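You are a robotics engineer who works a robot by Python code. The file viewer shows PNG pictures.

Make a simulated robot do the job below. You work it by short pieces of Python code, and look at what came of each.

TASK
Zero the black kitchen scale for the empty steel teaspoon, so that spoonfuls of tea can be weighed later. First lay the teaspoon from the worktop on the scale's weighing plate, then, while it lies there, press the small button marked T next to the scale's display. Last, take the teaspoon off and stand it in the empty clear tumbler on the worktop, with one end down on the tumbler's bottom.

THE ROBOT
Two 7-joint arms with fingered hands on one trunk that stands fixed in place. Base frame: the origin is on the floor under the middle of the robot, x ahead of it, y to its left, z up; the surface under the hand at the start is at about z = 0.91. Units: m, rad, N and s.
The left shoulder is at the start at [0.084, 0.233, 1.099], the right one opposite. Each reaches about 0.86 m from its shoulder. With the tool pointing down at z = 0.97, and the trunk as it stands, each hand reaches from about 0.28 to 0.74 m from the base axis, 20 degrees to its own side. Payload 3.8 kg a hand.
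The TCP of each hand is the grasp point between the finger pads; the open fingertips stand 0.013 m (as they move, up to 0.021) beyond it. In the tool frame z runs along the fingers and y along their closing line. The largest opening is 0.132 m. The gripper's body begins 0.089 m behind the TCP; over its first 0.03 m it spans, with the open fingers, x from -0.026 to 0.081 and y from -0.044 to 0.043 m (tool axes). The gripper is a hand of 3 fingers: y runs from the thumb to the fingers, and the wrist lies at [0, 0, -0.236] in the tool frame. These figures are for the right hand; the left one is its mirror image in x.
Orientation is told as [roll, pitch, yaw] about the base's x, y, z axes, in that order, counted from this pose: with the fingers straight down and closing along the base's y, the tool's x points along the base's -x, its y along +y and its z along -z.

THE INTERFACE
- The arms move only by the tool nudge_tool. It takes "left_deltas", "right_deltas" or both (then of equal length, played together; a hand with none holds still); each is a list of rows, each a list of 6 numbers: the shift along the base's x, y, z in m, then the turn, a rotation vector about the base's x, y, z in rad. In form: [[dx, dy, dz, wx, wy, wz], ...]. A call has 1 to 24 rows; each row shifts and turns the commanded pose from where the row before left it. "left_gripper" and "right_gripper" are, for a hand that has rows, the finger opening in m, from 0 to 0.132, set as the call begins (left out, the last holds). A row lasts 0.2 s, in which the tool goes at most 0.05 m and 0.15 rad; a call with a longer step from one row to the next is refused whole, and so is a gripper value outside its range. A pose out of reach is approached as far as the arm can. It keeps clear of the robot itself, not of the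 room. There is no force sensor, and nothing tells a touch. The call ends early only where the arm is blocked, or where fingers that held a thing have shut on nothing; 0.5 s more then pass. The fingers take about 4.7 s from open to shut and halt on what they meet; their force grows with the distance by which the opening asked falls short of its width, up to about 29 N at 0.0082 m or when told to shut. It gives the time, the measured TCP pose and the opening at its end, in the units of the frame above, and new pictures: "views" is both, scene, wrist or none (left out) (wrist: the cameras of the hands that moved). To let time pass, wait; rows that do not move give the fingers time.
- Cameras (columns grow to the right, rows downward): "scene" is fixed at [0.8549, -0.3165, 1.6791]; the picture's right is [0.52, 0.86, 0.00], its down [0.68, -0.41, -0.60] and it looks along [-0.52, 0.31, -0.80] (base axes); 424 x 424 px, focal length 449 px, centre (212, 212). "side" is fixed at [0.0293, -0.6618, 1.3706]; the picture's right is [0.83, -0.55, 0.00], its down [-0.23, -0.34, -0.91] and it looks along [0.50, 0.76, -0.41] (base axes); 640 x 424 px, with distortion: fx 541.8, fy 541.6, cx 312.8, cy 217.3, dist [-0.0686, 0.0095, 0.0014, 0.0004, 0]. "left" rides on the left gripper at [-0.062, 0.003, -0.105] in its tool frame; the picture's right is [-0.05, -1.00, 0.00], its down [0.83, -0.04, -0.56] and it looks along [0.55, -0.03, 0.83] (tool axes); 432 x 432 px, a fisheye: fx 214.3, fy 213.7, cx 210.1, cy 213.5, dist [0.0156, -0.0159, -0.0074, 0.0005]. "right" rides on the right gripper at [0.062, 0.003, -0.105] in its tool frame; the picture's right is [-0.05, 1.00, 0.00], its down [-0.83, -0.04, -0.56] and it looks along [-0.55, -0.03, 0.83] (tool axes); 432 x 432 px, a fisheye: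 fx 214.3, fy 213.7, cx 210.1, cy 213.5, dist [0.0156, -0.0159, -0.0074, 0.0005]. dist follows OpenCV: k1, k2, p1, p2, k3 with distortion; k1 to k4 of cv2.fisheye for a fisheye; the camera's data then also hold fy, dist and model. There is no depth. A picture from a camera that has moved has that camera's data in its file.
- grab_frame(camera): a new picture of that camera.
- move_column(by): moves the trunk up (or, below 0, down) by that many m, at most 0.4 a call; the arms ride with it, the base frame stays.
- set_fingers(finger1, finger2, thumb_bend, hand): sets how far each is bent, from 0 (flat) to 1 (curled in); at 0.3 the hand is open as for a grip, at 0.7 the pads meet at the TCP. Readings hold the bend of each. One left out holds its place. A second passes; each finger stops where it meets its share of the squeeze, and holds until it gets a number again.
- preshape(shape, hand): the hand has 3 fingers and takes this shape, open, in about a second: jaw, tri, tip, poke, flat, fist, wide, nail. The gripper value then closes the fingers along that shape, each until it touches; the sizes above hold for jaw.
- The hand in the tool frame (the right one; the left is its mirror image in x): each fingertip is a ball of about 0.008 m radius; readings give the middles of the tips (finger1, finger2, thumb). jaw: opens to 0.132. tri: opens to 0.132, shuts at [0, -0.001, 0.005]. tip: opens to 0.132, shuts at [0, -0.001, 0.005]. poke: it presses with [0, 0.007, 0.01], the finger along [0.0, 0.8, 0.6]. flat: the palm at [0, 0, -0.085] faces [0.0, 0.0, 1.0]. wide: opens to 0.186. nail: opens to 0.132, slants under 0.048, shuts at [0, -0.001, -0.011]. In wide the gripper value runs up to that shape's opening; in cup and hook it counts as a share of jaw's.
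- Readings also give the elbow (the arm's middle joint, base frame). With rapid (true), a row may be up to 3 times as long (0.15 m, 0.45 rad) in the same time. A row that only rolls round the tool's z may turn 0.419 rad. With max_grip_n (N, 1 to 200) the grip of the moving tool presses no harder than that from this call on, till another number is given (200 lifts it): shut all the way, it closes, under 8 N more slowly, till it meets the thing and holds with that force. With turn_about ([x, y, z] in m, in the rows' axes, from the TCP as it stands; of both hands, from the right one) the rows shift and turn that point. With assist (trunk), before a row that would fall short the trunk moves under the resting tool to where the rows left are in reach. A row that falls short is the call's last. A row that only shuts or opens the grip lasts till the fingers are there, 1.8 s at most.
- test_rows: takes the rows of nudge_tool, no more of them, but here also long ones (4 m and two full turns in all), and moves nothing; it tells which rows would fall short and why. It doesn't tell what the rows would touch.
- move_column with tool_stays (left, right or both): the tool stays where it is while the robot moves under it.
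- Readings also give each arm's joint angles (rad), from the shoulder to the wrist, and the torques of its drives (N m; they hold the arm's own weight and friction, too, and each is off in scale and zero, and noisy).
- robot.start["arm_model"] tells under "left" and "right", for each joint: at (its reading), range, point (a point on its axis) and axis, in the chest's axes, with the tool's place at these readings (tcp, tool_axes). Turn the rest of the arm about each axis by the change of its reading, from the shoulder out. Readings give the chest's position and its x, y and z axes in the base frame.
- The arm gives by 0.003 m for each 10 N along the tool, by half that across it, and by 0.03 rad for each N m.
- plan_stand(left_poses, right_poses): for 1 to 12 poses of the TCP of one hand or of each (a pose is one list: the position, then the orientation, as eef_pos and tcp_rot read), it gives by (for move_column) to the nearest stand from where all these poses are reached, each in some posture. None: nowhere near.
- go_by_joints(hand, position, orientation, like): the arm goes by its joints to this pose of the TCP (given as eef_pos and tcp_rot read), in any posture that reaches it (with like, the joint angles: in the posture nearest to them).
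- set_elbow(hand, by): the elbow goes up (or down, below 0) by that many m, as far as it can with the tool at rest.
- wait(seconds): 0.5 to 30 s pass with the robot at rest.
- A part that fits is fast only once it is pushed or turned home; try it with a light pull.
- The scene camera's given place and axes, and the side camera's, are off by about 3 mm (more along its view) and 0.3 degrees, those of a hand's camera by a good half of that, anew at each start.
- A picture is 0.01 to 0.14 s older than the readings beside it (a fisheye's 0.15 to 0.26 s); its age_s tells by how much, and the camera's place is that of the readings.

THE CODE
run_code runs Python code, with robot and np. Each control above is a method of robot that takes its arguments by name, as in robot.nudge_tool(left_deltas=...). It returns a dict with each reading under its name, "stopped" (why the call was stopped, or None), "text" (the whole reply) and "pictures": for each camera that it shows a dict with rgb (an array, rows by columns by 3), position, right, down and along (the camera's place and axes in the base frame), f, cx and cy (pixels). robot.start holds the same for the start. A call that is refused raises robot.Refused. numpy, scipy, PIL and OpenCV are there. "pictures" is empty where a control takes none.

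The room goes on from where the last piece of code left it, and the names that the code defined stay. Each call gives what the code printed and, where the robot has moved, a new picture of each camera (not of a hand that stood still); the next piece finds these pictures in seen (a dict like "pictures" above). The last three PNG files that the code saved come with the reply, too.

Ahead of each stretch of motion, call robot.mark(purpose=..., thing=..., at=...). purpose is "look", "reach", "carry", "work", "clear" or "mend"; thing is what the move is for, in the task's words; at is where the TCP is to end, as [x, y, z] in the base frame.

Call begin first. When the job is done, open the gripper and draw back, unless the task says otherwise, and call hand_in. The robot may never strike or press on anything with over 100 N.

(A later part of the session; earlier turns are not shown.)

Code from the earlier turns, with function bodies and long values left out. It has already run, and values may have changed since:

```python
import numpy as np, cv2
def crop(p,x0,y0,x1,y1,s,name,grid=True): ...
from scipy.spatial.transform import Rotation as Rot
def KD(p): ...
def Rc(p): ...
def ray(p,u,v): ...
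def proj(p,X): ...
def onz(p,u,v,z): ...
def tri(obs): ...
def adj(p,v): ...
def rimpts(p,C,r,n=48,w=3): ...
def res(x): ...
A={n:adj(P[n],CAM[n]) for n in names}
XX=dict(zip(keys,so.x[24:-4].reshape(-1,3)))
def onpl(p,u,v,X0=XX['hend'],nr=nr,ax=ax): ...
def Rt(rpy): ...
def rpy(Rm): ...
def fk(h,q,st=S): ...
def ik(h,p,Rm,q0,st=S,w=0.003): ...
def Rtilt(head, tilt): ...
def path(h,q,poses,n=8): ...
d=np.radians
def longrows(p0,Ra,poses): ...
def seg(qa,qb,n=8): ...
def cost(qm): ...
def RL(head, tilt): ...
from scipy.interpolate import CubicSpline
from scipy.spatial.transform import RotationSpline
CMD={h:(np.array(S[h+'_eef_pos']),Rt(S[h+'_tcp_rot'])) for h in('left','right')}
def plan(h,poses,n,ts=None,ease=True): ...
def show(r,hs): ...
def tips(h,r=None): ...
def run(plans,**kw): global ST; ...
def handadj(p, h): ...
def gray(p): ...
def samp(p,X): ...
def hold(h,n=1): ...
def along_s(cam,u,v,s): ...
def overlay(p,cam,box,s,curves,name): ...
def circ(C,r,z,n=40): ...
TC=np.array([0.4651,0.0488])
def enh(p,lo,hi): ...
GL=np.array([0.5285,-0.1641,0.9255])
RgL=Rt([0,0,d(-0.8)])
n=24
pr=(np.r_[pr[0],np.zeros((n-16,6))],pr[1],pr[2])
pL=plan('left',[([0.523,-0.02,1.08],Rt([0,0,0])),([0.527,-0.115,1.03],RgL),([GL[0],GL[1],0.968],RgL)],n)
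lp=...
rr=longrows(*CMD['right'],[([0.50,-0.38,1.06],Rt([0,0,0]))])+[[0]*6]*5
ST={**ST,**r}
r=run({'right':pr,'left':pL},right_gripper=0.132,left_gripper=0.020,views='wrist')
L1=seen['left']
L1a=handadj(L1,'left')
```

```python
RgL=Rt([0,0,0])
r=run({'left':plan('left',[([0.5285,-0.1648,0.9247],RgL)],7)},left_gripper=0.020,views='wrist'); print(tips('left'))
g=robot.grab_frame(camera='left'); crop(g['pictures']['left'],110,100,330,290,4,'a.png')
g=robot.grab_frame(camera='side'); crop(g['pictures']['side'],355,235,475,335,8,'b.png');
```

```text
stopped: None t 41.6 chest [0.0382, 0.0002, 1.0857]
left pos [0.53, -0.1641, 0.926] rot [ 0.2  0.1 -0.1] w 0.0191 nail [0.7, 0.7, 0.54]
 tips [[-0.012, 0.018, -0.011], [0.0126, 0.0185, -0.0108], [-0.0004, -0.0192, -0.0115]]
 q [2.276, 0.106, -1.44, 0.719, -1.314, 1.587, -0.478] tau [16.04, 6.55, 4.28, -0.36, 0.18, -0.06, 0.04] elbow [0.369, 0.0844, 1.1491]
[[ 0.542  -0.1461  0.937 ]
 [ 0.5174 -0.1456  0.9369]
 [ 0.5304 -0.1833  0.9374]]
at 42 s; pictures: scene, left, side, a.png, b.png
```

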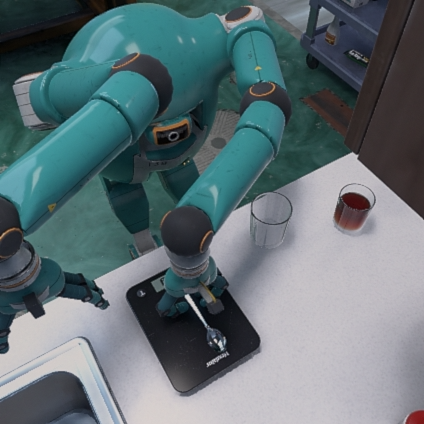

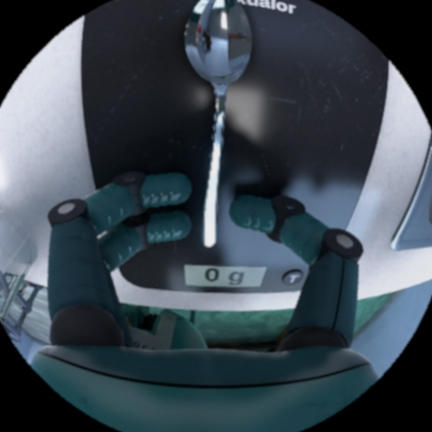

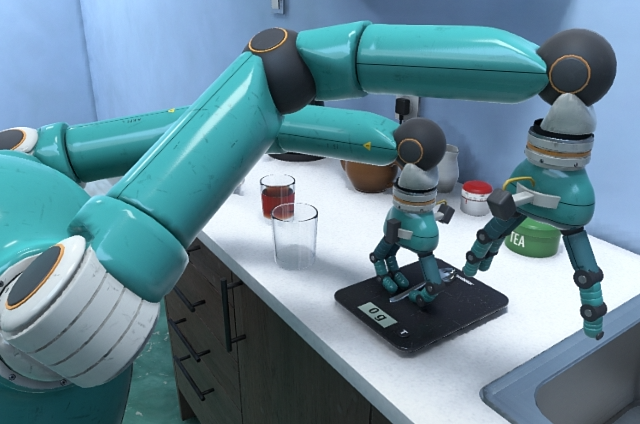

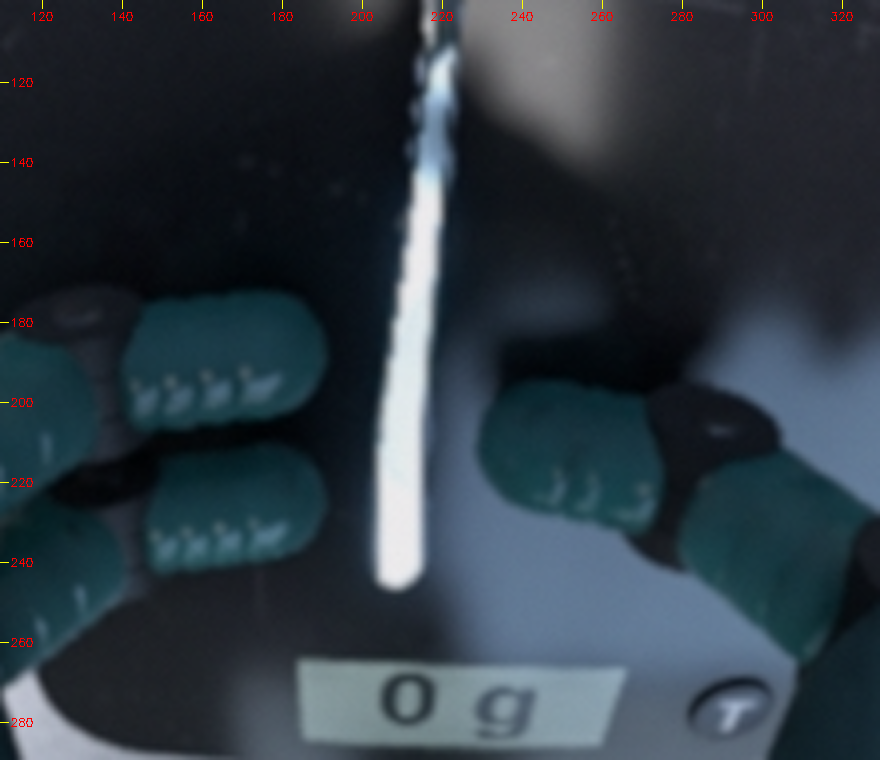

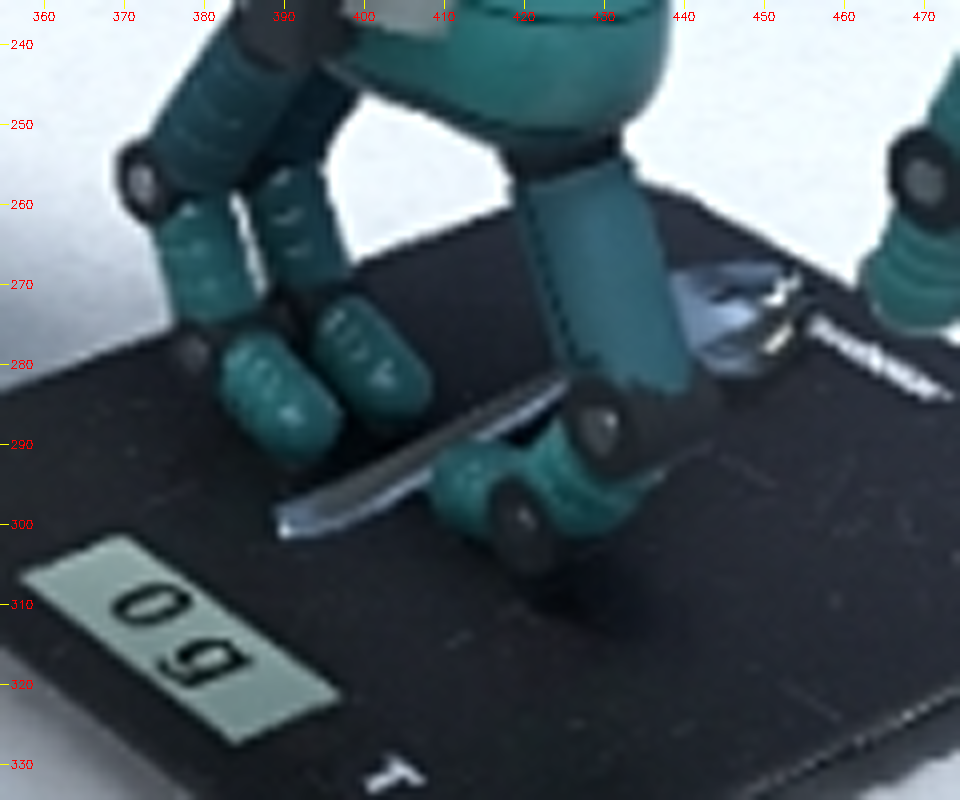

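```python
L2=g=robot.grab_frame(camera='left')['pictures']['left']
p,Rm=CMD['left']
r=run({'left':plan('left',[(p+[0,0,-0.0012],Rm)],1)},views='wrist'); print(tips('left'))
g=robot.grab_frame(camera='left'); L3=g['pictures']['left']; crop(L3,110,100,330,290,4,'a.png')
for box in [(180,255,310,295),(180,0,260,90)]:
    a=gray(L2)[box[1]:box[3],box[0]:box[2]].astype(np.float32); b=gray(L3)[box[1]:box[3],box[0]:box[2]].astype(np.float32)
    print(cv2.findTransformECC(a,b,np.eye(2,3,dtype=np.float32),cv2.MOTION_TRANSLATION)[1][:,2])
X=np.array([[0.462,-0.19,0.9266],[0.605,-0.165,0.937]]); print('expected for 1.2 mm',proj(L2,X+[0,0,0.0012])-proj(L2,X))
```

```text
stopped: None t 42.0 chest [0.038, 0.0002, 1.0858]
left pos [0.5306, -0.166, 0.9265] rot [0.2 0.1 0.1] w 0.0191 nail [0.7, 0.7, 0.54]
 tips [[-0.012, 0.018, -0.011], [0.0126, 0.0185, -0.0108], [0.0, -0.0189, -0.0116]]
 q [2.276, 0.101, -1.44, 0.709, -1.314, 1.587, -0.483] tau [16.24, 5.34, 3.84, -1.1, 0.07, -0.05, 0.02] elbow [0.3675, 0.0863, 1.1489]
[[ 0.5426 -0.148   0.9375]
 [ 0.518  -0.1475  0.9374]
 [ 0.5306 -0.1849  0.938 ]]
[0.4945 1.9482]
[ 1.5172 -0.3211]
expected for 1.2 mm [[ 0.1357  1.2003]
 [ 0.1004 -0.4368]]
at 42 s; pictures: scene, side, a.png
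```

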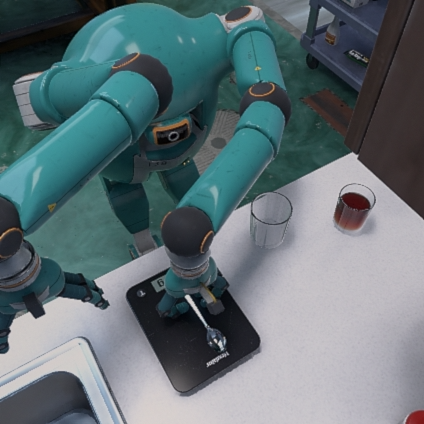

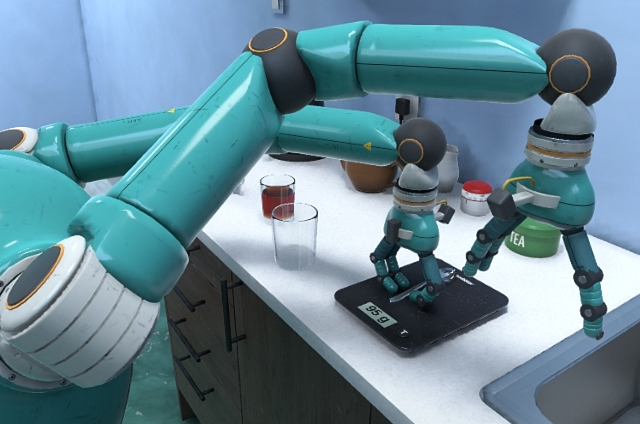

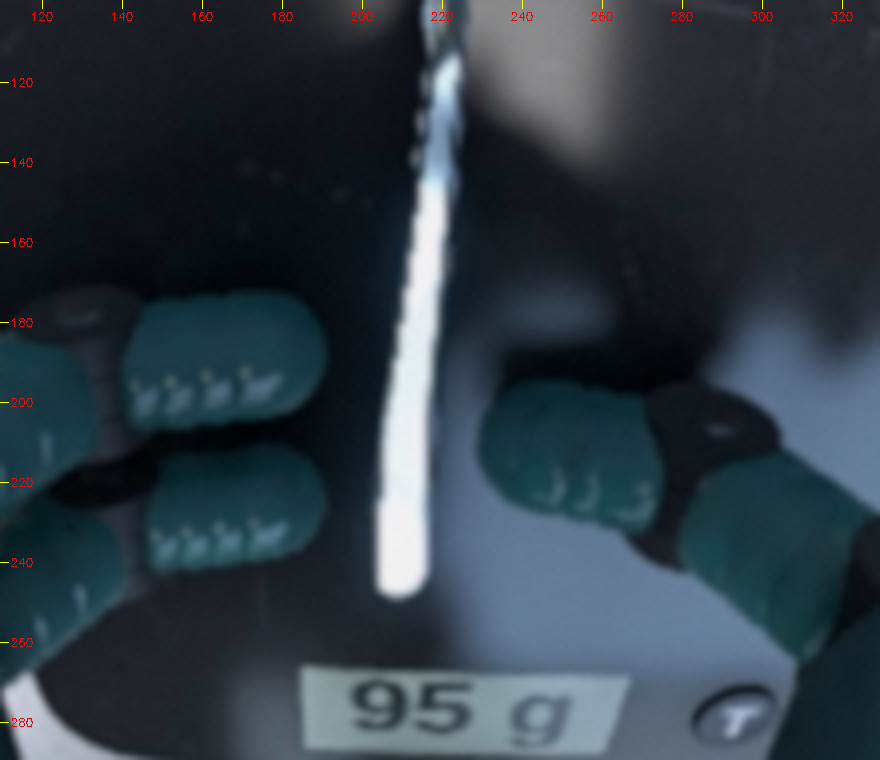

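```python
r=run({'left':hold('left')},left_gripper=0.0,max_grip_n=5); print(tips('left'))
g=robot.grab_frame(camera='left'); L4=g['pictures']['left']; crop(L4,110,0,330,290,3.5,'a.png')
g=robot.grab_frame(camera='side'); crop(g['pictures']['side'],355,235,475,335,8,'b.png');
```

```text
stopped: None t 43.4 chest [0.038, 0.0002, 1.0857]
left pos [0.5304, -0.1661, 0.9264] rot [ 0.2  0.1 -0.1] w 0.0038 nail [0.74, 0.75, 0.89]
 tips [[-0.0122, 0.0078, -0.0104], [0.0119, 0.008, -0.0112], [0.0006, -0.0106, -0.0132]]
 q [2.276, 0.101, -1.44, 0.709, -1.314, 1.587, -0.483] tau [15.57, 5.16, 3.79, -0.53, 0.11, -0.01, 0.08] elbow [0.3687, 0.0843, 1.1519]
[[ 0.5426 -0.1583  0.9368]
 [ 0.5185 -0.1581  0.9376]
 [ 0.5298 -0.1767  0.9396]]
at 43 s; pictures: scene, left, side, a.png, b.png
```

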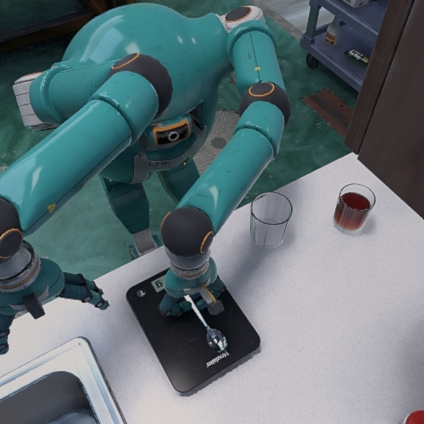

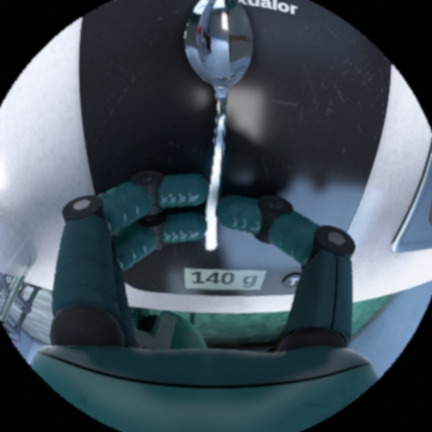

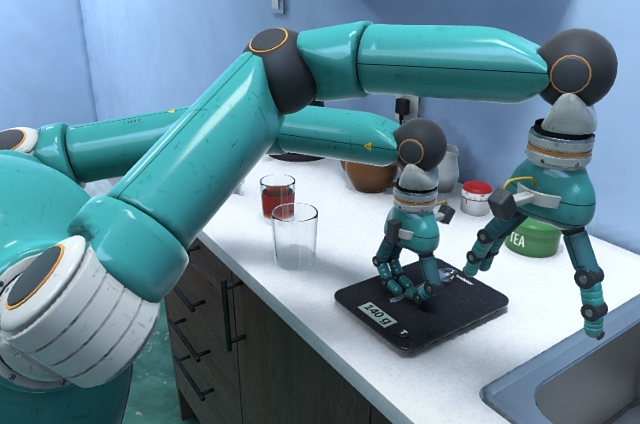

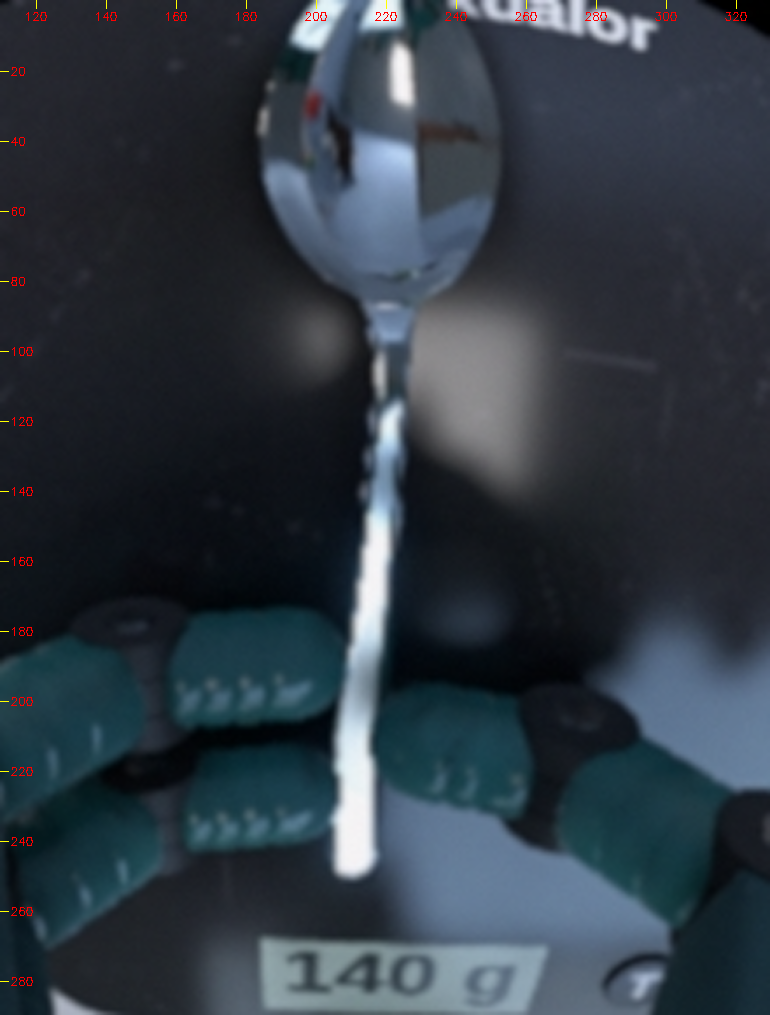

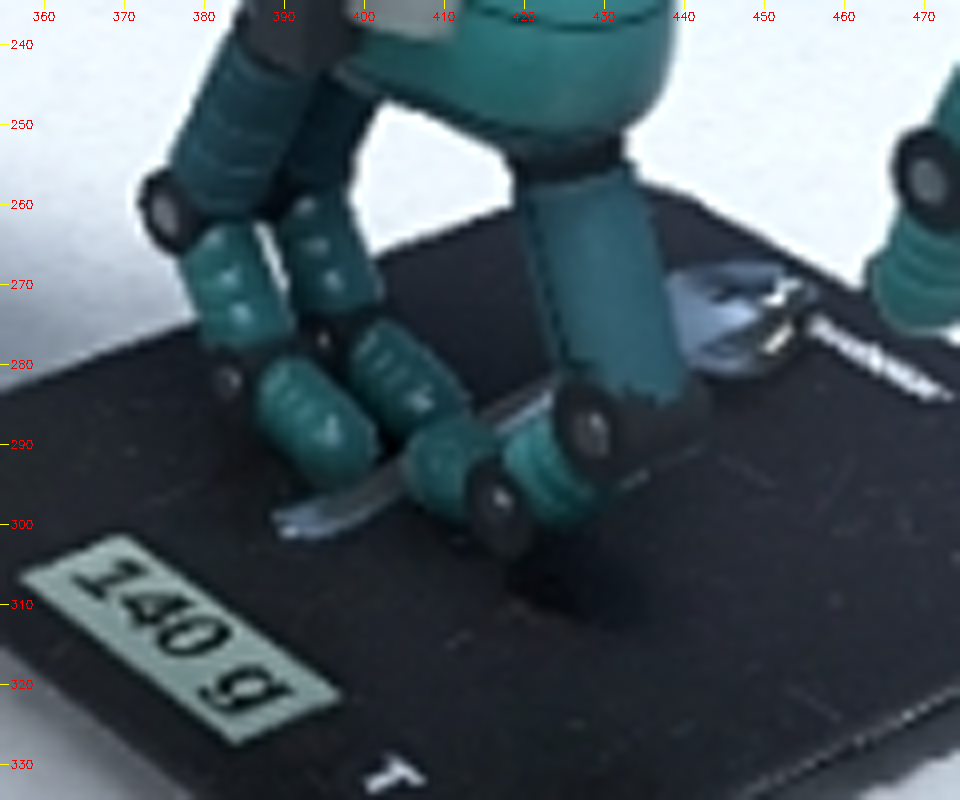

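```python
robot.mark(purpose='carry',thing='steel teaspoon',at=[0.468,0.043,1.026])
p,Rm=CMD['left']
r=run({'left':plan('left',[(p+[0,0,0.03],Rm)],6)}); print(tips('left'))
g=robot.grab_frame(camera='left'); L5=g['pictures']['left']; crop(L5,110,0,330,290,3.5,'a.png')
g=robot.grab_frame(camera='side'); crop(g['pictures']['side'],355,235,475,335,8,'b.png');
```

```text
stopped: None t 44.9 chest [0.0382, 0.0002, 1.0857]
left pos [0.5299, -0.1655, 0.9544] rot [ 0.2  0.2 -0.1] w 0.0014 nail [0.75, 0.75, 0.88]
 tips [[-0.0122, 0.0074, -0.0111], [0.0118, 0.0071, -0.0114], [0.0002, -0.0104, -0.0118]]
 q [2.321, 0.098, -1.419, 0.667, -1.297, 1.635, -0.504] tau [16.5, 5.61, 4.26, -0.88, 0.13, 0.0, 0.05] elbow [0.3612, 0.0789, 1.1662]
[[ 0.5422 -0.1581  0.9655]
 [ 0.5182 -0.1584  0.9659]
 [ 0.5297 -0.1759  0.9662]]
at 45 s; pictures: scene, left, side, a.png, b.png
```

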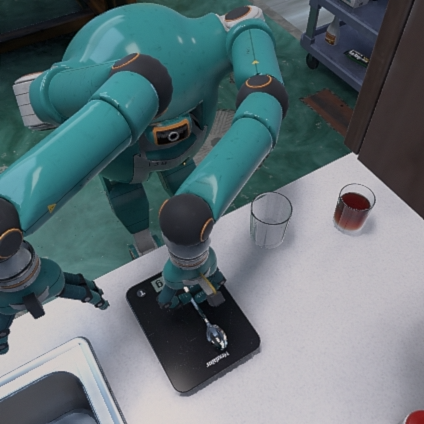

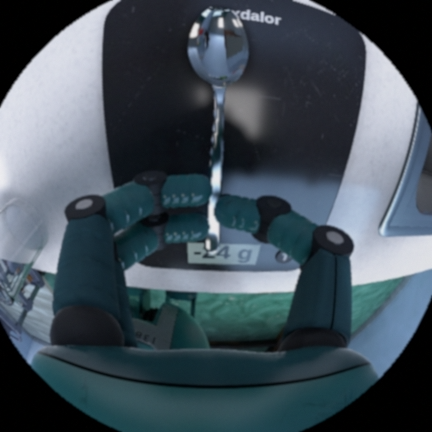

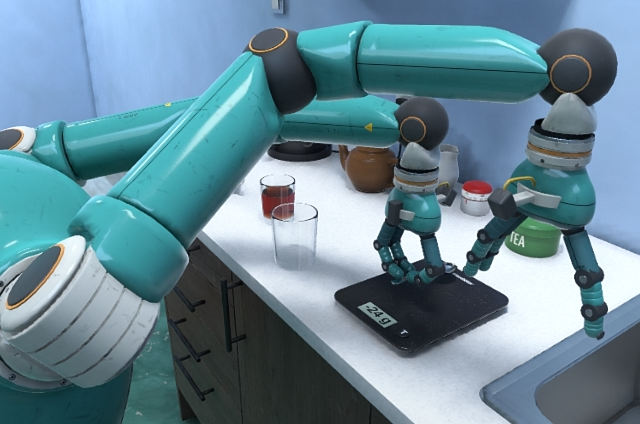

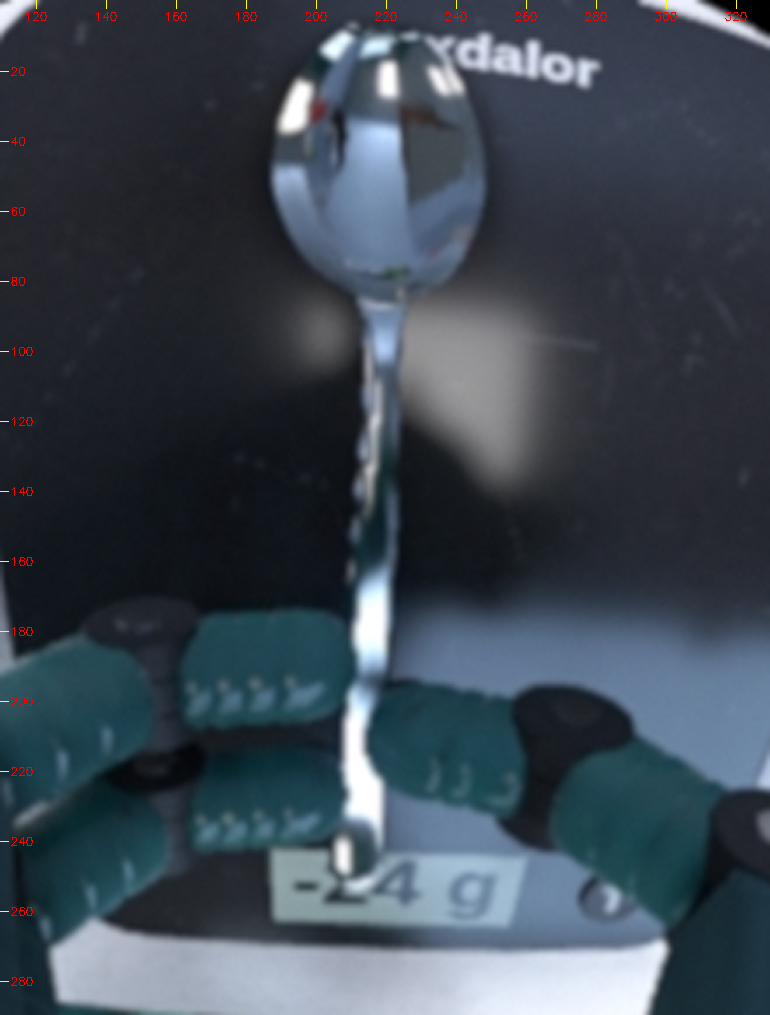

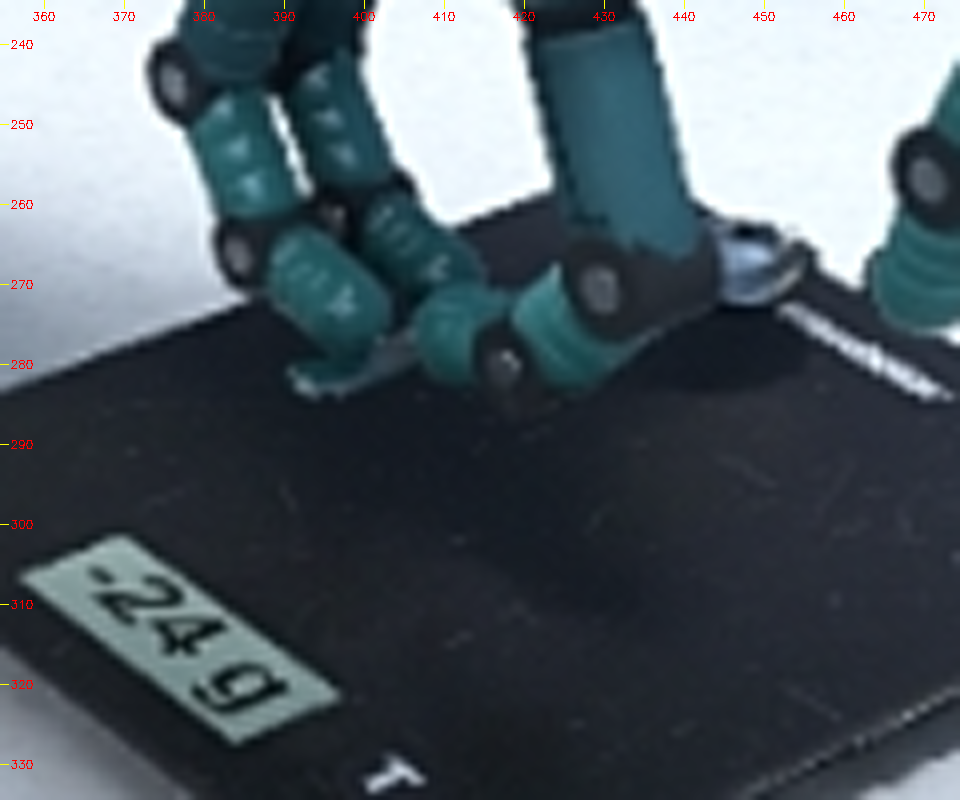

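```python
L5a=handadj(L5,'left')
tipw,e=tri([(L5a,217.5,8),(A['side'],455,264.5)]); print(tipw,e)
endw,e=tri([(L5a,211.5,255),(A['side'],391,282)]); print(endw,e,np.linalg.norm(tipw-endw))
p,Rm=CMD['left']; tipT=Rm.T@(tipw-p); print(tipT)
RF=RL(-60,75); hd=np.array([np.cos(d(-60)),np.sin(d(-60)),0])
PF=np.r_[TC,0.920]-0.008*hd-RF@tipT; print(PF)
def RY(yaw,tilt): return RL(yaw-180,tilt)
PH=PF+[0,0,0.105]
wp=[([0.525,-0.145,1.01],RY(6,12)),([0.505,-0.075,1.095],RY(55,48)),(PH,RF)]
pC=plan('left',wp,24)
print(np.linalg.norm(pC[0][:,3:],axis=1).max())
for p_,r_ in list(zip(pC[1],pC[2]))[::2]:
    M=r_.as_matrix(); t_=p_+M@tipT; c_=p_+M@[-0.085,0,-0.10]; w_=p_+M@[0,0,-0.236]
    print(p_,'tip',t_,round(np.linalg.norm(t_[:2]-TC),3),'cam',c_,round(np.linalg.norm(c_[:2]-TC),3),round(np.linalg.norm(c_[:2]-[0.524,0.211]),3),'wrist',w_)
print(robot.test_rows(left_deltas=pC[0].tolist())['text'])
print(robot.test_rows(left_deltas=longrows(*CMD['left'],wp+[(PF,RF),(PF-0.03*hd+[0,0,0.09],RF)]))['text'])
path('left',np.array(ST['left_joint angles']),wp+[(PF,RF),(PF-0.03*hd+[0,0,0.09],RF)]);
```

```text
[ 0.6324 -0.1632  0.9464] [0.0013 0.0013]
[ 0.4935 -0.1676  0.9638] [0.001 0.001] 0.1400754980475064
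[-0.1039  0.0016  0.0071]
[0.4725 0.0392 1.0222]
0.1704453598909327
[ 0.5285 -0.1648  0.9535] tip [ 0.6324 -0.1632  0.9464] 0.27 cam [ 0.6135 -0.1648  1.0535] 0.26 0.386 wrist [ 0.5285 -0.1648  1.1895]
[ 0.5278 -0.1603  0.9673] tip [ 0.6312 -0.1564  0.9552] 0.264 cam [ 0.6175 -0.1582  1.0631] 0.257 0.381 wrist [ 0.5391 -0.1598  1.203 ]
[ 0.5265 -0.1525  0.9905] tip [ 0.6283 -0.1448  0.9699] 0.253 cam [ 0.6236 -0.1468  1.0785] 0.252 0.371 wrist [ 0.5572 -0.1507  1.2245]
[ 0.5242 -0.1413  1.0186] tip [ 0.622  -0.1263  0.986 ] 0.235 cam [ 0.6302 -0.1267  1.0945] 0.241 0.354 wrist [ 0.5819 -0.133   1.2473]
[ 0.5203 -0.1264  1.0461] tip [ 0.6085 -0.0983  0.9982] 0.205 cam [ 0.6328 -0.0915  1.104 ] 0.219 0.321 wrist [ 0.6096 -0.0969  1.2626]
[ 0.5149 -0.1079  1.0698] tip [ 0.5851 -0.065   1.0058] 0.165 cam [ 0.6232 -0.0427  1.1052] 0.183 0.272 wrist [ 0.627  -0.0383  1.2655]
[ 0.5083 -0.0858  1.0884] tip [ 0.5543 -0.0335  1.011 ] 0.121 cam [0.5966 0.0104 1.1011] 0.137 0.213 wrist [0.619  0.0354 1.2579]
[ 0.5008 -0.0608  1.102 ] tip [ 0.5248 -0.008   1.0155] 0.082 cam [0.5579 0.0572 1.0959] 0.093 0.157 wrist [0.5816 0.1075 1.2464]
[ 0.4932 -0.0345  1.1116] tip [0.5019 0.0124 1.0189] 0.052 cam [0.5164 0.093  1.0905] 0.068 0.118 wrist [0.526  0.1649 1.2335]
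[ 0.486  -0.0092  1.1181] tip [0.4853 0.029  1.0211] 0.028 cam [0.4783 0.1174 1.0842] 0.07 0.104 wrist [0.4671 0.2032 1.2192]
[0.4799 0.0128 1.1225] tip [0.4735 0.042  1.0227] 0.011 cam [0.4473 0.1319 1.078 ] 0.085 0.11 wrist [0.416  0.2245 1.2052]
[0.4752 0.0295 1.1255] tip [0.4655 0.0509 1.0241] 0.002 cam [0.4253 0.1391 1.0734] 0.099 0.122 wrist [0.379  0.2337 1.1944]
[0.4725 0.0392 1.1272] tip [0.4611 0.0557 1.025 ] 0.008 cam [0.4132 0.1419 1.071 ] 0.107 0.131 wrist [0.3585 0.2366 1.1883]
left hand would fall short: row 5, 6, 7, 8, 9, 10, 11 (row 5: the arm is stretched; short by 0.013 m and 0.052 rad; another posture of the arm reaches the last pose; with assist the robot looks for a place from which the rows are in reach)
left fingertips at the last pose, as now bent (base frame): [[0.461, 0.047, 1.119], [0.464, 0.042, 1.142], [0.477, 0.054, 1.13]]
left hand would fall short: row 1, 2 (row 1: the arm is stretched; short by 0.019 m and 0.07 rad; another posture of the arm reaches the last pose; with assist the robot looks for a place from which the rows are in reach)
left fingertips at the last pose, as now bent (base frame): [[0.446, 0.073, 1.104], [0.449, 0.068, 1.127], [0.462, 0.08, 1.116]]
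[ 0.525 -0.145  1.01 ] [ 2.4  -0.03 -1.37  0.19 -1.18  1.89 -0.68] 0.0076 elbow [0.334 0.042 1.174] wrist [ 0.566 -0.134  1.24 ]
[ 0.505 -0.075  1.095] [ 2.34  0.22 -1.97  0.05  0.01  2.01  0.  ] 0.0428 elbow [0.377 0.119 1.17 ] wrist [0.653 0.046 1.261]
[0.4725 0.0392 1.1272] [ 2.31  0.56 -2.07  0.03  0.28  1.74  0.46] 0.262 elbow [0.394 0.229 1.188] wrist [0.671 0.26  1.298]
[0.4725 0.0392 1.0222] [ 1.97  0.51 -2.27  0.03  0.7   1.69  0.09] 0.275 elbow [0.406 0.246 1.068] wrist [0.703 0.283 1.083]
[0.4575 0.0652 1.1122] [ 2.26  0.62 -2.57  0.03  0.81  1.82  0.38] 0.2779 elbow [0.398 0.263 1.167] wrist [0.675 0.306 1.27 ]
at 45 s; pictures: scene, side
```

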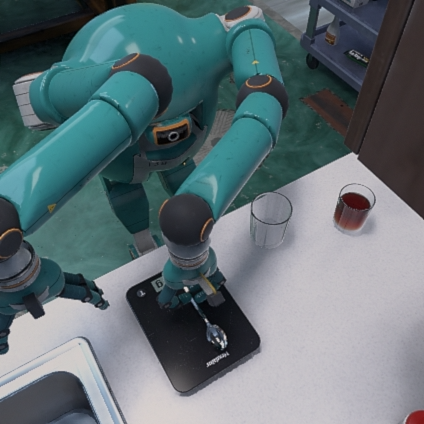

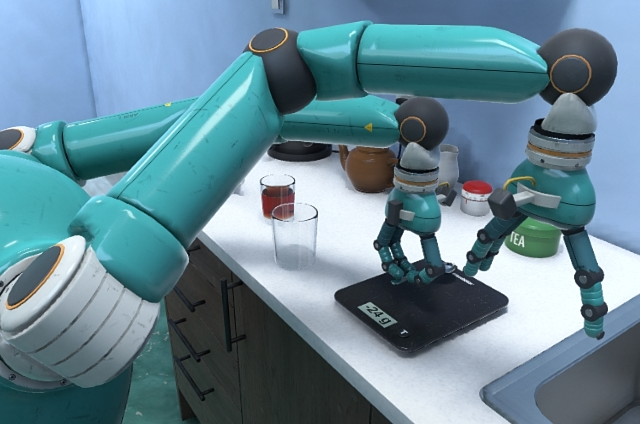

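```python
PH=np.array([0.4715,0.040,1.13])
wp=[([0.526,-0.148,1.005],RY(22,0)),([0.512,-0.09,1.07],RY(72,19)),([0.49,-0.015,1.115],RY(108,50)),(PH,RF)]
Rs=Rot.from_matrix([CMD['left'][1]]+[w[1] for w in wp]); dd=(Rs[1:]*Rs[:-1].inv()).magnitude(); dd[0]*=1.15
pC=plan('left',wp,24,ts=np.r_[0,np.cumsum(dd)]/dd.sum())
mx=np.linalg.norm(pC[0][:,3:],axis=1).max(); print(mx)
ok=mx<0.15
for p_,r_ in list(zip(pC[1],pC[2])):
    M=r_.as_matrix(); t_=p_+M@[-0.109,0,0.009]; c_=p_+M@[-0.085,0,-0.10]; w_=p_+M@[0,0,-0.236]
    dt=np.linalg.norm(t_[:2]-TC); ok&=bool(dt>0.08 or t_[2]>1.015)
    print(p_,'tip',t_,round(dt,3),'cam',c_,'wrist',w_)
t=robot.test_rows(left_deltas=pC[0].tolist())['text']; print(t)
t2=robot.test_rows(left_deltas=longrows(*CMD['left'],wp+[(PF,RF),(PF-0.03*hd+[0,0,0.09],RF)]))['text']; print(t2)
if ok and t.startswith('every') and t2.startswith('every'):
    r=run({'left':pC})
```

```text
0.16205255222262507
[ 0.5285 -0.1648  0.9535] tip [ 0.6375 -0.1648  0.9445] 0.274 cam [ 0.6135 -0.1648  1.0535] wrist [ 0.5285 -0.1648  1.1895]
[ 0.5283 -0.1635  0.9582] tip [ 0.6373 -0.1599  0.9493] 0.271 cam [ 0.6133 -0.1607  1.0583] wrist [ 0.5283 -0.1635  1.1942]
[ 0.5281 -0.1615  0.9653] tip [ 0.6367 -0.1525  0.9565] 0.265 cam [ 0.6127 -0.1545  1.0655] wrist [ 0.5278 -0.1616  1.2013]
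[ 0.5277 -0.1588  0.9745] tip [ 0.6356 -0.1428  0.9659] 0.257 cam [ 0.6115 -0.1465  1.0748] wrist [ 0.5269 -0.1592  1.2105]
[ 0.5272 -0.1554  0.9852] tip [ 0.6335 -0.1311  0.9768] 0.246 cam [ 0.6096 -0.1368  1.0857] wrist [ 0.526  -0.1561  1.2212]
[ 0.5266 -0.1513  0.997 ] tip [ 0.6302 -0.1174  0.9885] 0.234 cam [ 0.607  -0.1252  1.0973] wrist [ 0.5256 -0.1519  1.2329]
[ 0.5257 -0.1462  1.0089] tip [ 0.6252 -0.1018  0.9995] 0.22 cam [ 0.6036 -0.1113  1.1086] wrist [ 0.5265 -0.1457  1.2449]
[ 0.5244 -0.14    1.0204] tip [ 0.6179 -0.0845  1.0086] 0.203 cam [ 0.5995 -0.095   1.1182] wrist [ 0.5292 -0.1363  1.2563]
[ 0.5228 -0.1326  1.0312] tip [ 0.6081 -0.066   1.0156] 0.183 cam [ 0.5941 -0.0762  1.1258] wrist [ 0.5332 -0.1228  1.2667]
[ 0.5208 -0.1241  1.0411] tip [ 0.5957 -0.0472  1.0204] 0.162 cam [ 0.5868 -0.0553  1.1313] wrist [ 0.5375 -0.1047  1.2757]
[ 0.5184 -0.1145  1.0504] tip [ 0.581  -0.029   1.0233] 0.14 cam [ 0.5773 -0.033   1.1348] wrist [ 0.5406 -0.0817  1.2831]
[ 0.5157 -0.1039  1.0593] tip [ 0.5644 -0.0122  1.0249] 0.117 cam [ 0.5651 -0.0099  1.1365] wrist [ 0.541  -0.0544  1.2887]
[ 0.5127 -0.0925  1.0681] tip [0.5467 0.0024 1.0258] 0.094 cam [0.5503 0.0127 1.1369] wrist [ 0.5372 -0.0237  1.2925]
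[ 0.5094 -0.0804  1.0771] tip [0.5291 0.0146 1.0267] 0.073 cam [0.5333 0.0341 1.1365] wrist [0.5282 0.0088 1.2948]
[ 0.5059 -0.0678  1.0862] tip [0.5125 0.0243 1.0275] 0.053 cam [0.5149 0.0536 1.1352] wrist [0.5144 0.0416 1.2951]
[ 0.5022 -0.0547  1.0948] tip [0.4978 0.0317 1.0279] 0.037 cam [0.4963 0.0708 1.1325] wrist [0.4966 0.0735 1.2928]
[ 0.4982 -0.0414  1.1027] tip [0.4858 0.0373 1.0278] 0.024 cam [0.4786 0.0859 1.128 ] wrist [0.4762 0.1039 1.2874]
[ 0.4941 -0.028   1.1095] tip [0.4767 0.0416 1.027 ] 0.014 cam [0.4627 0.0988 1.1218] wrist [0.4548 0.1319 1.2785]
[ 0.4899 -0.0148  1.1151] tip [0.4704 0.0451 1.0257] 0.006 cam [0.4492 0.11   1.114 ] wrist [0.4338 0.1574 1.2665]
[ 0.4858 -0.0021  1.1194] tip [0.4666 0.0481 1.0242] 0.002 cam [0.4385 0.1195 1.1052] wrist [0.4144 0.1798 1.2518]
[0.4818 0.0097 1.1228] tip [0.4644 0.0507 1.0229] 0.002 cam [0.43   0.1274 1.0963] wrist [0.3974 0.1987 1.2362]
[0.4783 0.0201 1.1254] tip [0.4632 0.0528 1.0222] 0.004 cam [0.4234 0.1334 1.0883] wrist [0.3832 0.2137 1.2212]
[0.4753 0.0288 1.1275] tip [0.4625 0.0546 1.022 ] 0.006 cam [0.4183 0.1379 1.0818] wrist [0.3717 0.2249 1.2081]
[0.473  0.0355 1.129 ] tip [0.462  0.056  1.0221] 0.008 cam [0.4146 0.1409 1.0769] wrist [0.3631 0.2327 1.1979]
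[0.4715 0.04   1.13  ] tip [0.4617 0.0569 1.0224] 0.009 cam [0.4122 0.1427 1.0738] wrist [0.3575 0.2374 1.1911]
every row is in reach
left fingertips at the last pose, as now bent (base frame): [[0.46, 0.048, 1.121], [0.463, 0.043, 1.144], [0.476, 0.055, 1.133]]
every row is in reach
left fingertips at the last pose, as now bent (base frame): [[0.446, 0.073, 1.104], [0.449, 0.068, 1.127], [0.462, 0.08, 1.116]]
at 45 s; pictures: scene, side
```

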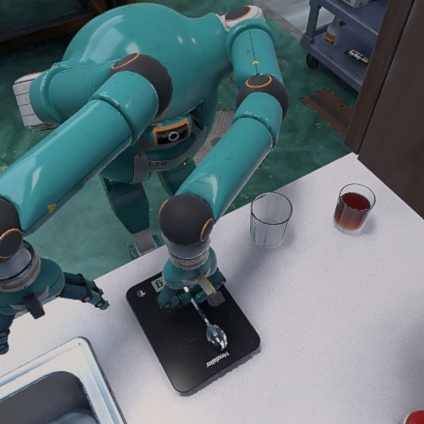

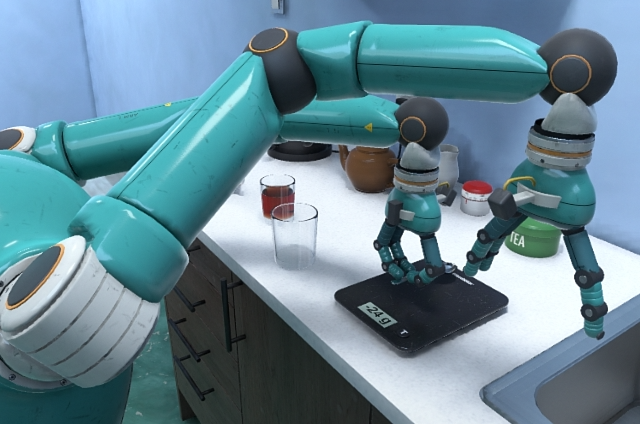

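```python
ts=np.r_[0,np.cumsum(dd)]/dd.sum()
w=np.ones(24); w[:4]=[0.2,0.45,0.7,0.9]; w[-4:]=[0.9,0.7,0.45,0.2]; u=np.r_[0,np.cumsum(w)]/w.sum()
pp=CubicSpline(ts,np.array([CMD['left'][0]]+[x[0] for x in wp]),bc_type='natural')(u); rr=RotationSpline(ts,Rs)(u)
pC=(np.c_[np.diff(pp,axis=0),(rr[1:]*rr[:-1].inv()).as_rotvec()],pp,rr)
mx=np.linalg.norm(pC[0][:,3:],axis=1).max(); print(mx)
t=robot.test_rows(left_deltas=pC[0].tolist())['text']; print(t)
if mx<0.15 and t.startswith('every'):
    robot.mark(purpose='carry',thing='steel teaspoon',at=[0.4715,0.040,1.026])
    r=run({'left':pC})
    g=robot.grab_frame(camera='side'); S9=g['pictures']['side']; crop(S9,220,110,370,280,6,'b.png');
```

```text
0.13827802669153477
every row is in reach
left fingertips at the last pose, as now bent (base frame): [[0.459, 0.048, 1.122], [0.463, 0.043, 1.145], [0.476, 0.055, 1.133]]
stopped: None t 50.1 chest [0.0379, 0.0002, 1.0862]
left pos [0.4725, 0.041, 1.1303] rot [  0.1  74.9 120.1] w 0.0013 nail [0.75, 0.75, 0.89]
 tips [[-0.0122, 0.0074, -0.0111], [0.0118, 0.0071, -0.0114], [0.0002, -0.0104, -0.0118]]
 q [2.066, 1.62, -1.29, 2.368, -1.819, 0.288, 2.204] tau [7.93, 1.76, 6.16, -1.52, 0.08, -0.9, -0.01] elbow [0.2273, 0.511, 1.1865]
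at 50 s; pictures: scene, left, side, b.png
```

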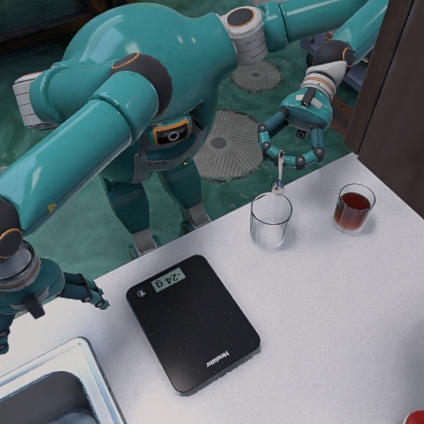

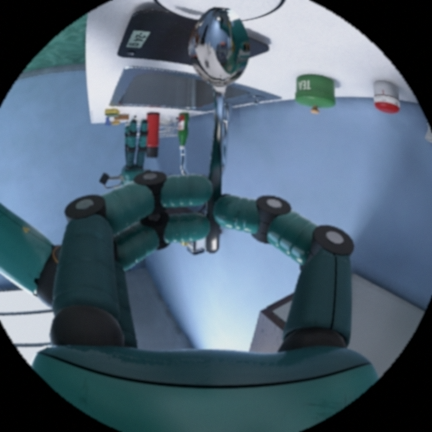

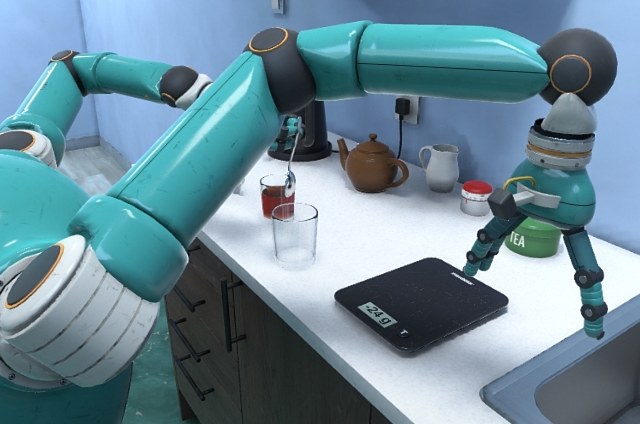

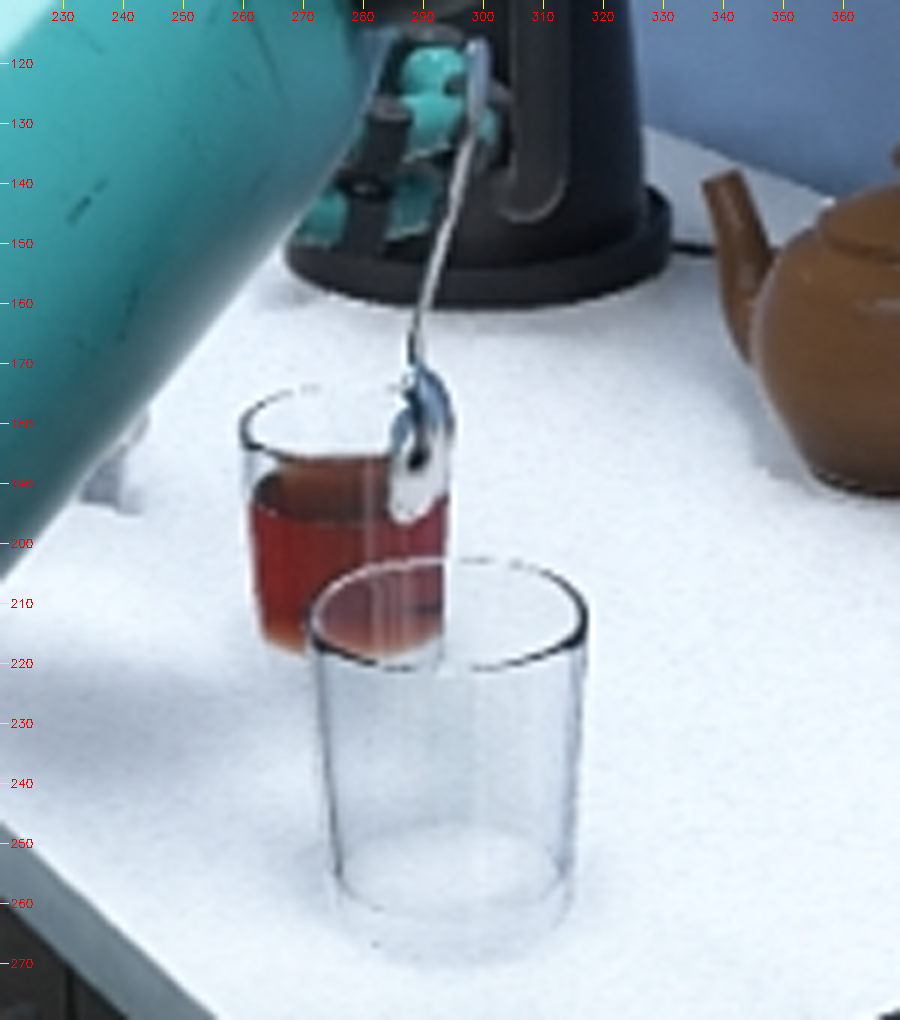

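```python
H9=dict(seen); L9a=handadj(H9['left'],'left')
crop(H9['scene'],245,110,345,255,7,'a.png')
print(tri([(L9a,218,7),(A['side'],287,196.7)]),tri([(H9['left'],218,7),(A['side'],287,196.7)]),tri([(A['scene'],277,196),(A['side'],287,196.7)]))
print(tips('left'),proj(A['side'],tips('left')),proj(A['scene'],tips('left')))
p,Rm=CMD['left']
for q_ in ([-0.023,0.033,-0.008],[-0.023,0.02,-0.008],[-0.025,0.055,-0.03]): 
    X=p+Rm@q_; print(X-p,proj(A['side'],X),np.linalg.norm(X[:2]-TC))
```

```text
(array([0.4574, 0.0559, 1.0271]), array([0.0014, 0.0014])) (array([0.4578, 0.0576, 1.0259]), array([0.0006, 0.0006])) (array([0.461 , 0.0627, 1.0223]), array([0.0008, 0.0008]))
[[0.4591 0.0493 1.1214]
 [0.4624 0.0443 1.1447]
 [0.4758 0.056  1.1336]] [[289.8688 142.2125]
 [293.1465 128.3483]
 [296.5174 132.2558]] [[276.8    161.2839]
 [277.1058 153.9317]
 [286.8274 160.985 ]]
[-0.0354 -0.0047 -0.0201] [[281.9481 153.9126]] 0.031985488334036624
[-0.0242  0.0018 -0.0201] [[286.0163 151.6363]] 0.01907296754982093
[-0.0654  0.0032 -0.0164] [[262.4699 153.5222]] 0.05922097510663065
at 50 s; pictures: a.png
```

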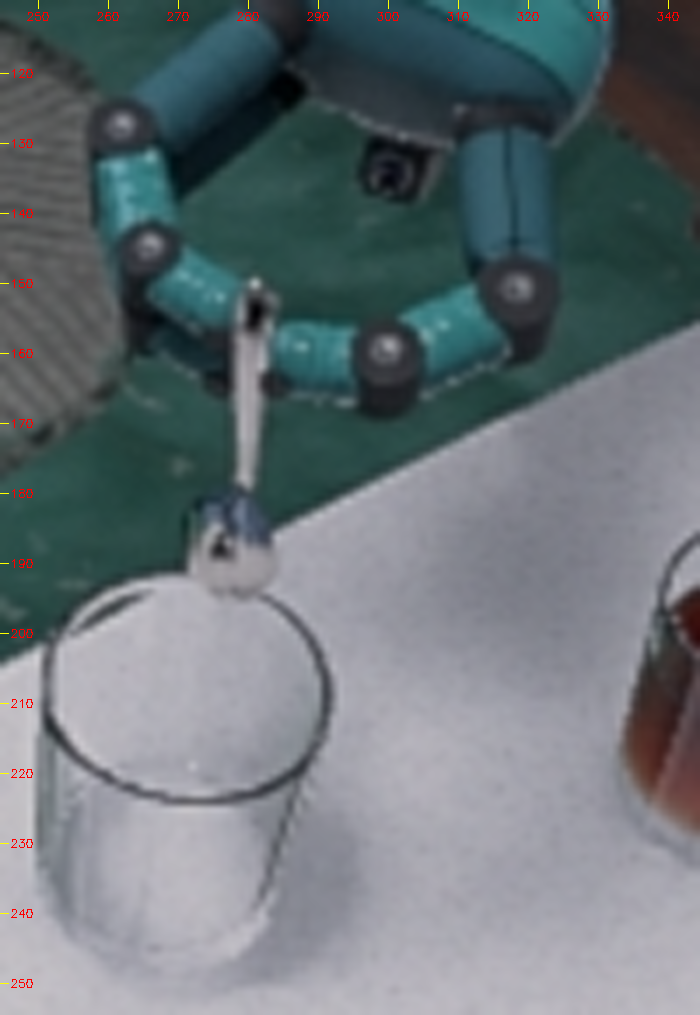

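```python
PF=np.array([0.4735,0.0365,1.0255])
pD=plan('left',[(PF,RF)],13)
t=robot.test_rows(left_deltas=pD[0].tolist())['text']; print(t)
if t.startswith('every'):
    r=run({'left':pD})
    g=robot.grab_frame(camera='side'); S10=g['pictures']['side']
    overlay(S10,A['side'],(225,150,345,280),8,[(circ(TC,.0388,.9996),(255,0,0)),(circ(TC,.03,.92),(0,160,0)),(np.array([[0.461,0.0555,0.92]]),(255,0,255))],'b.png')
```

```text
every row is in reach
left fingertips at the last pose, as now bent (base frame): [[0.461, 0.045, 1.017], [0.465, 0.039, 1.04], [0.478, 0.052, 1.029]]
stopped: None t 52.9 chest [0.0389, 0.0002, 1.0859]
left pos [0.4757, 0.0358, 1.0252] rot [  0.1  74.8 120. ] w 0.0 nail [0.75, 0.74, 0.88]
 tips [[-0.012, 0.0077, -0.0102], [0.0123, 0.008, -0.0106], [-0.0001, -0.0098, -0.0117]]
 q [1.506, 1.489, -1.009, 2.405, -2.403, 0.312, 2.471] tau [8.27, 4.91, 6.9, 0.65, -0.17, -0.6, 0.1] elbow [0.2526, 0.512, 1.1036]
at 53 s; pictures: scene, left, side, b.png
```

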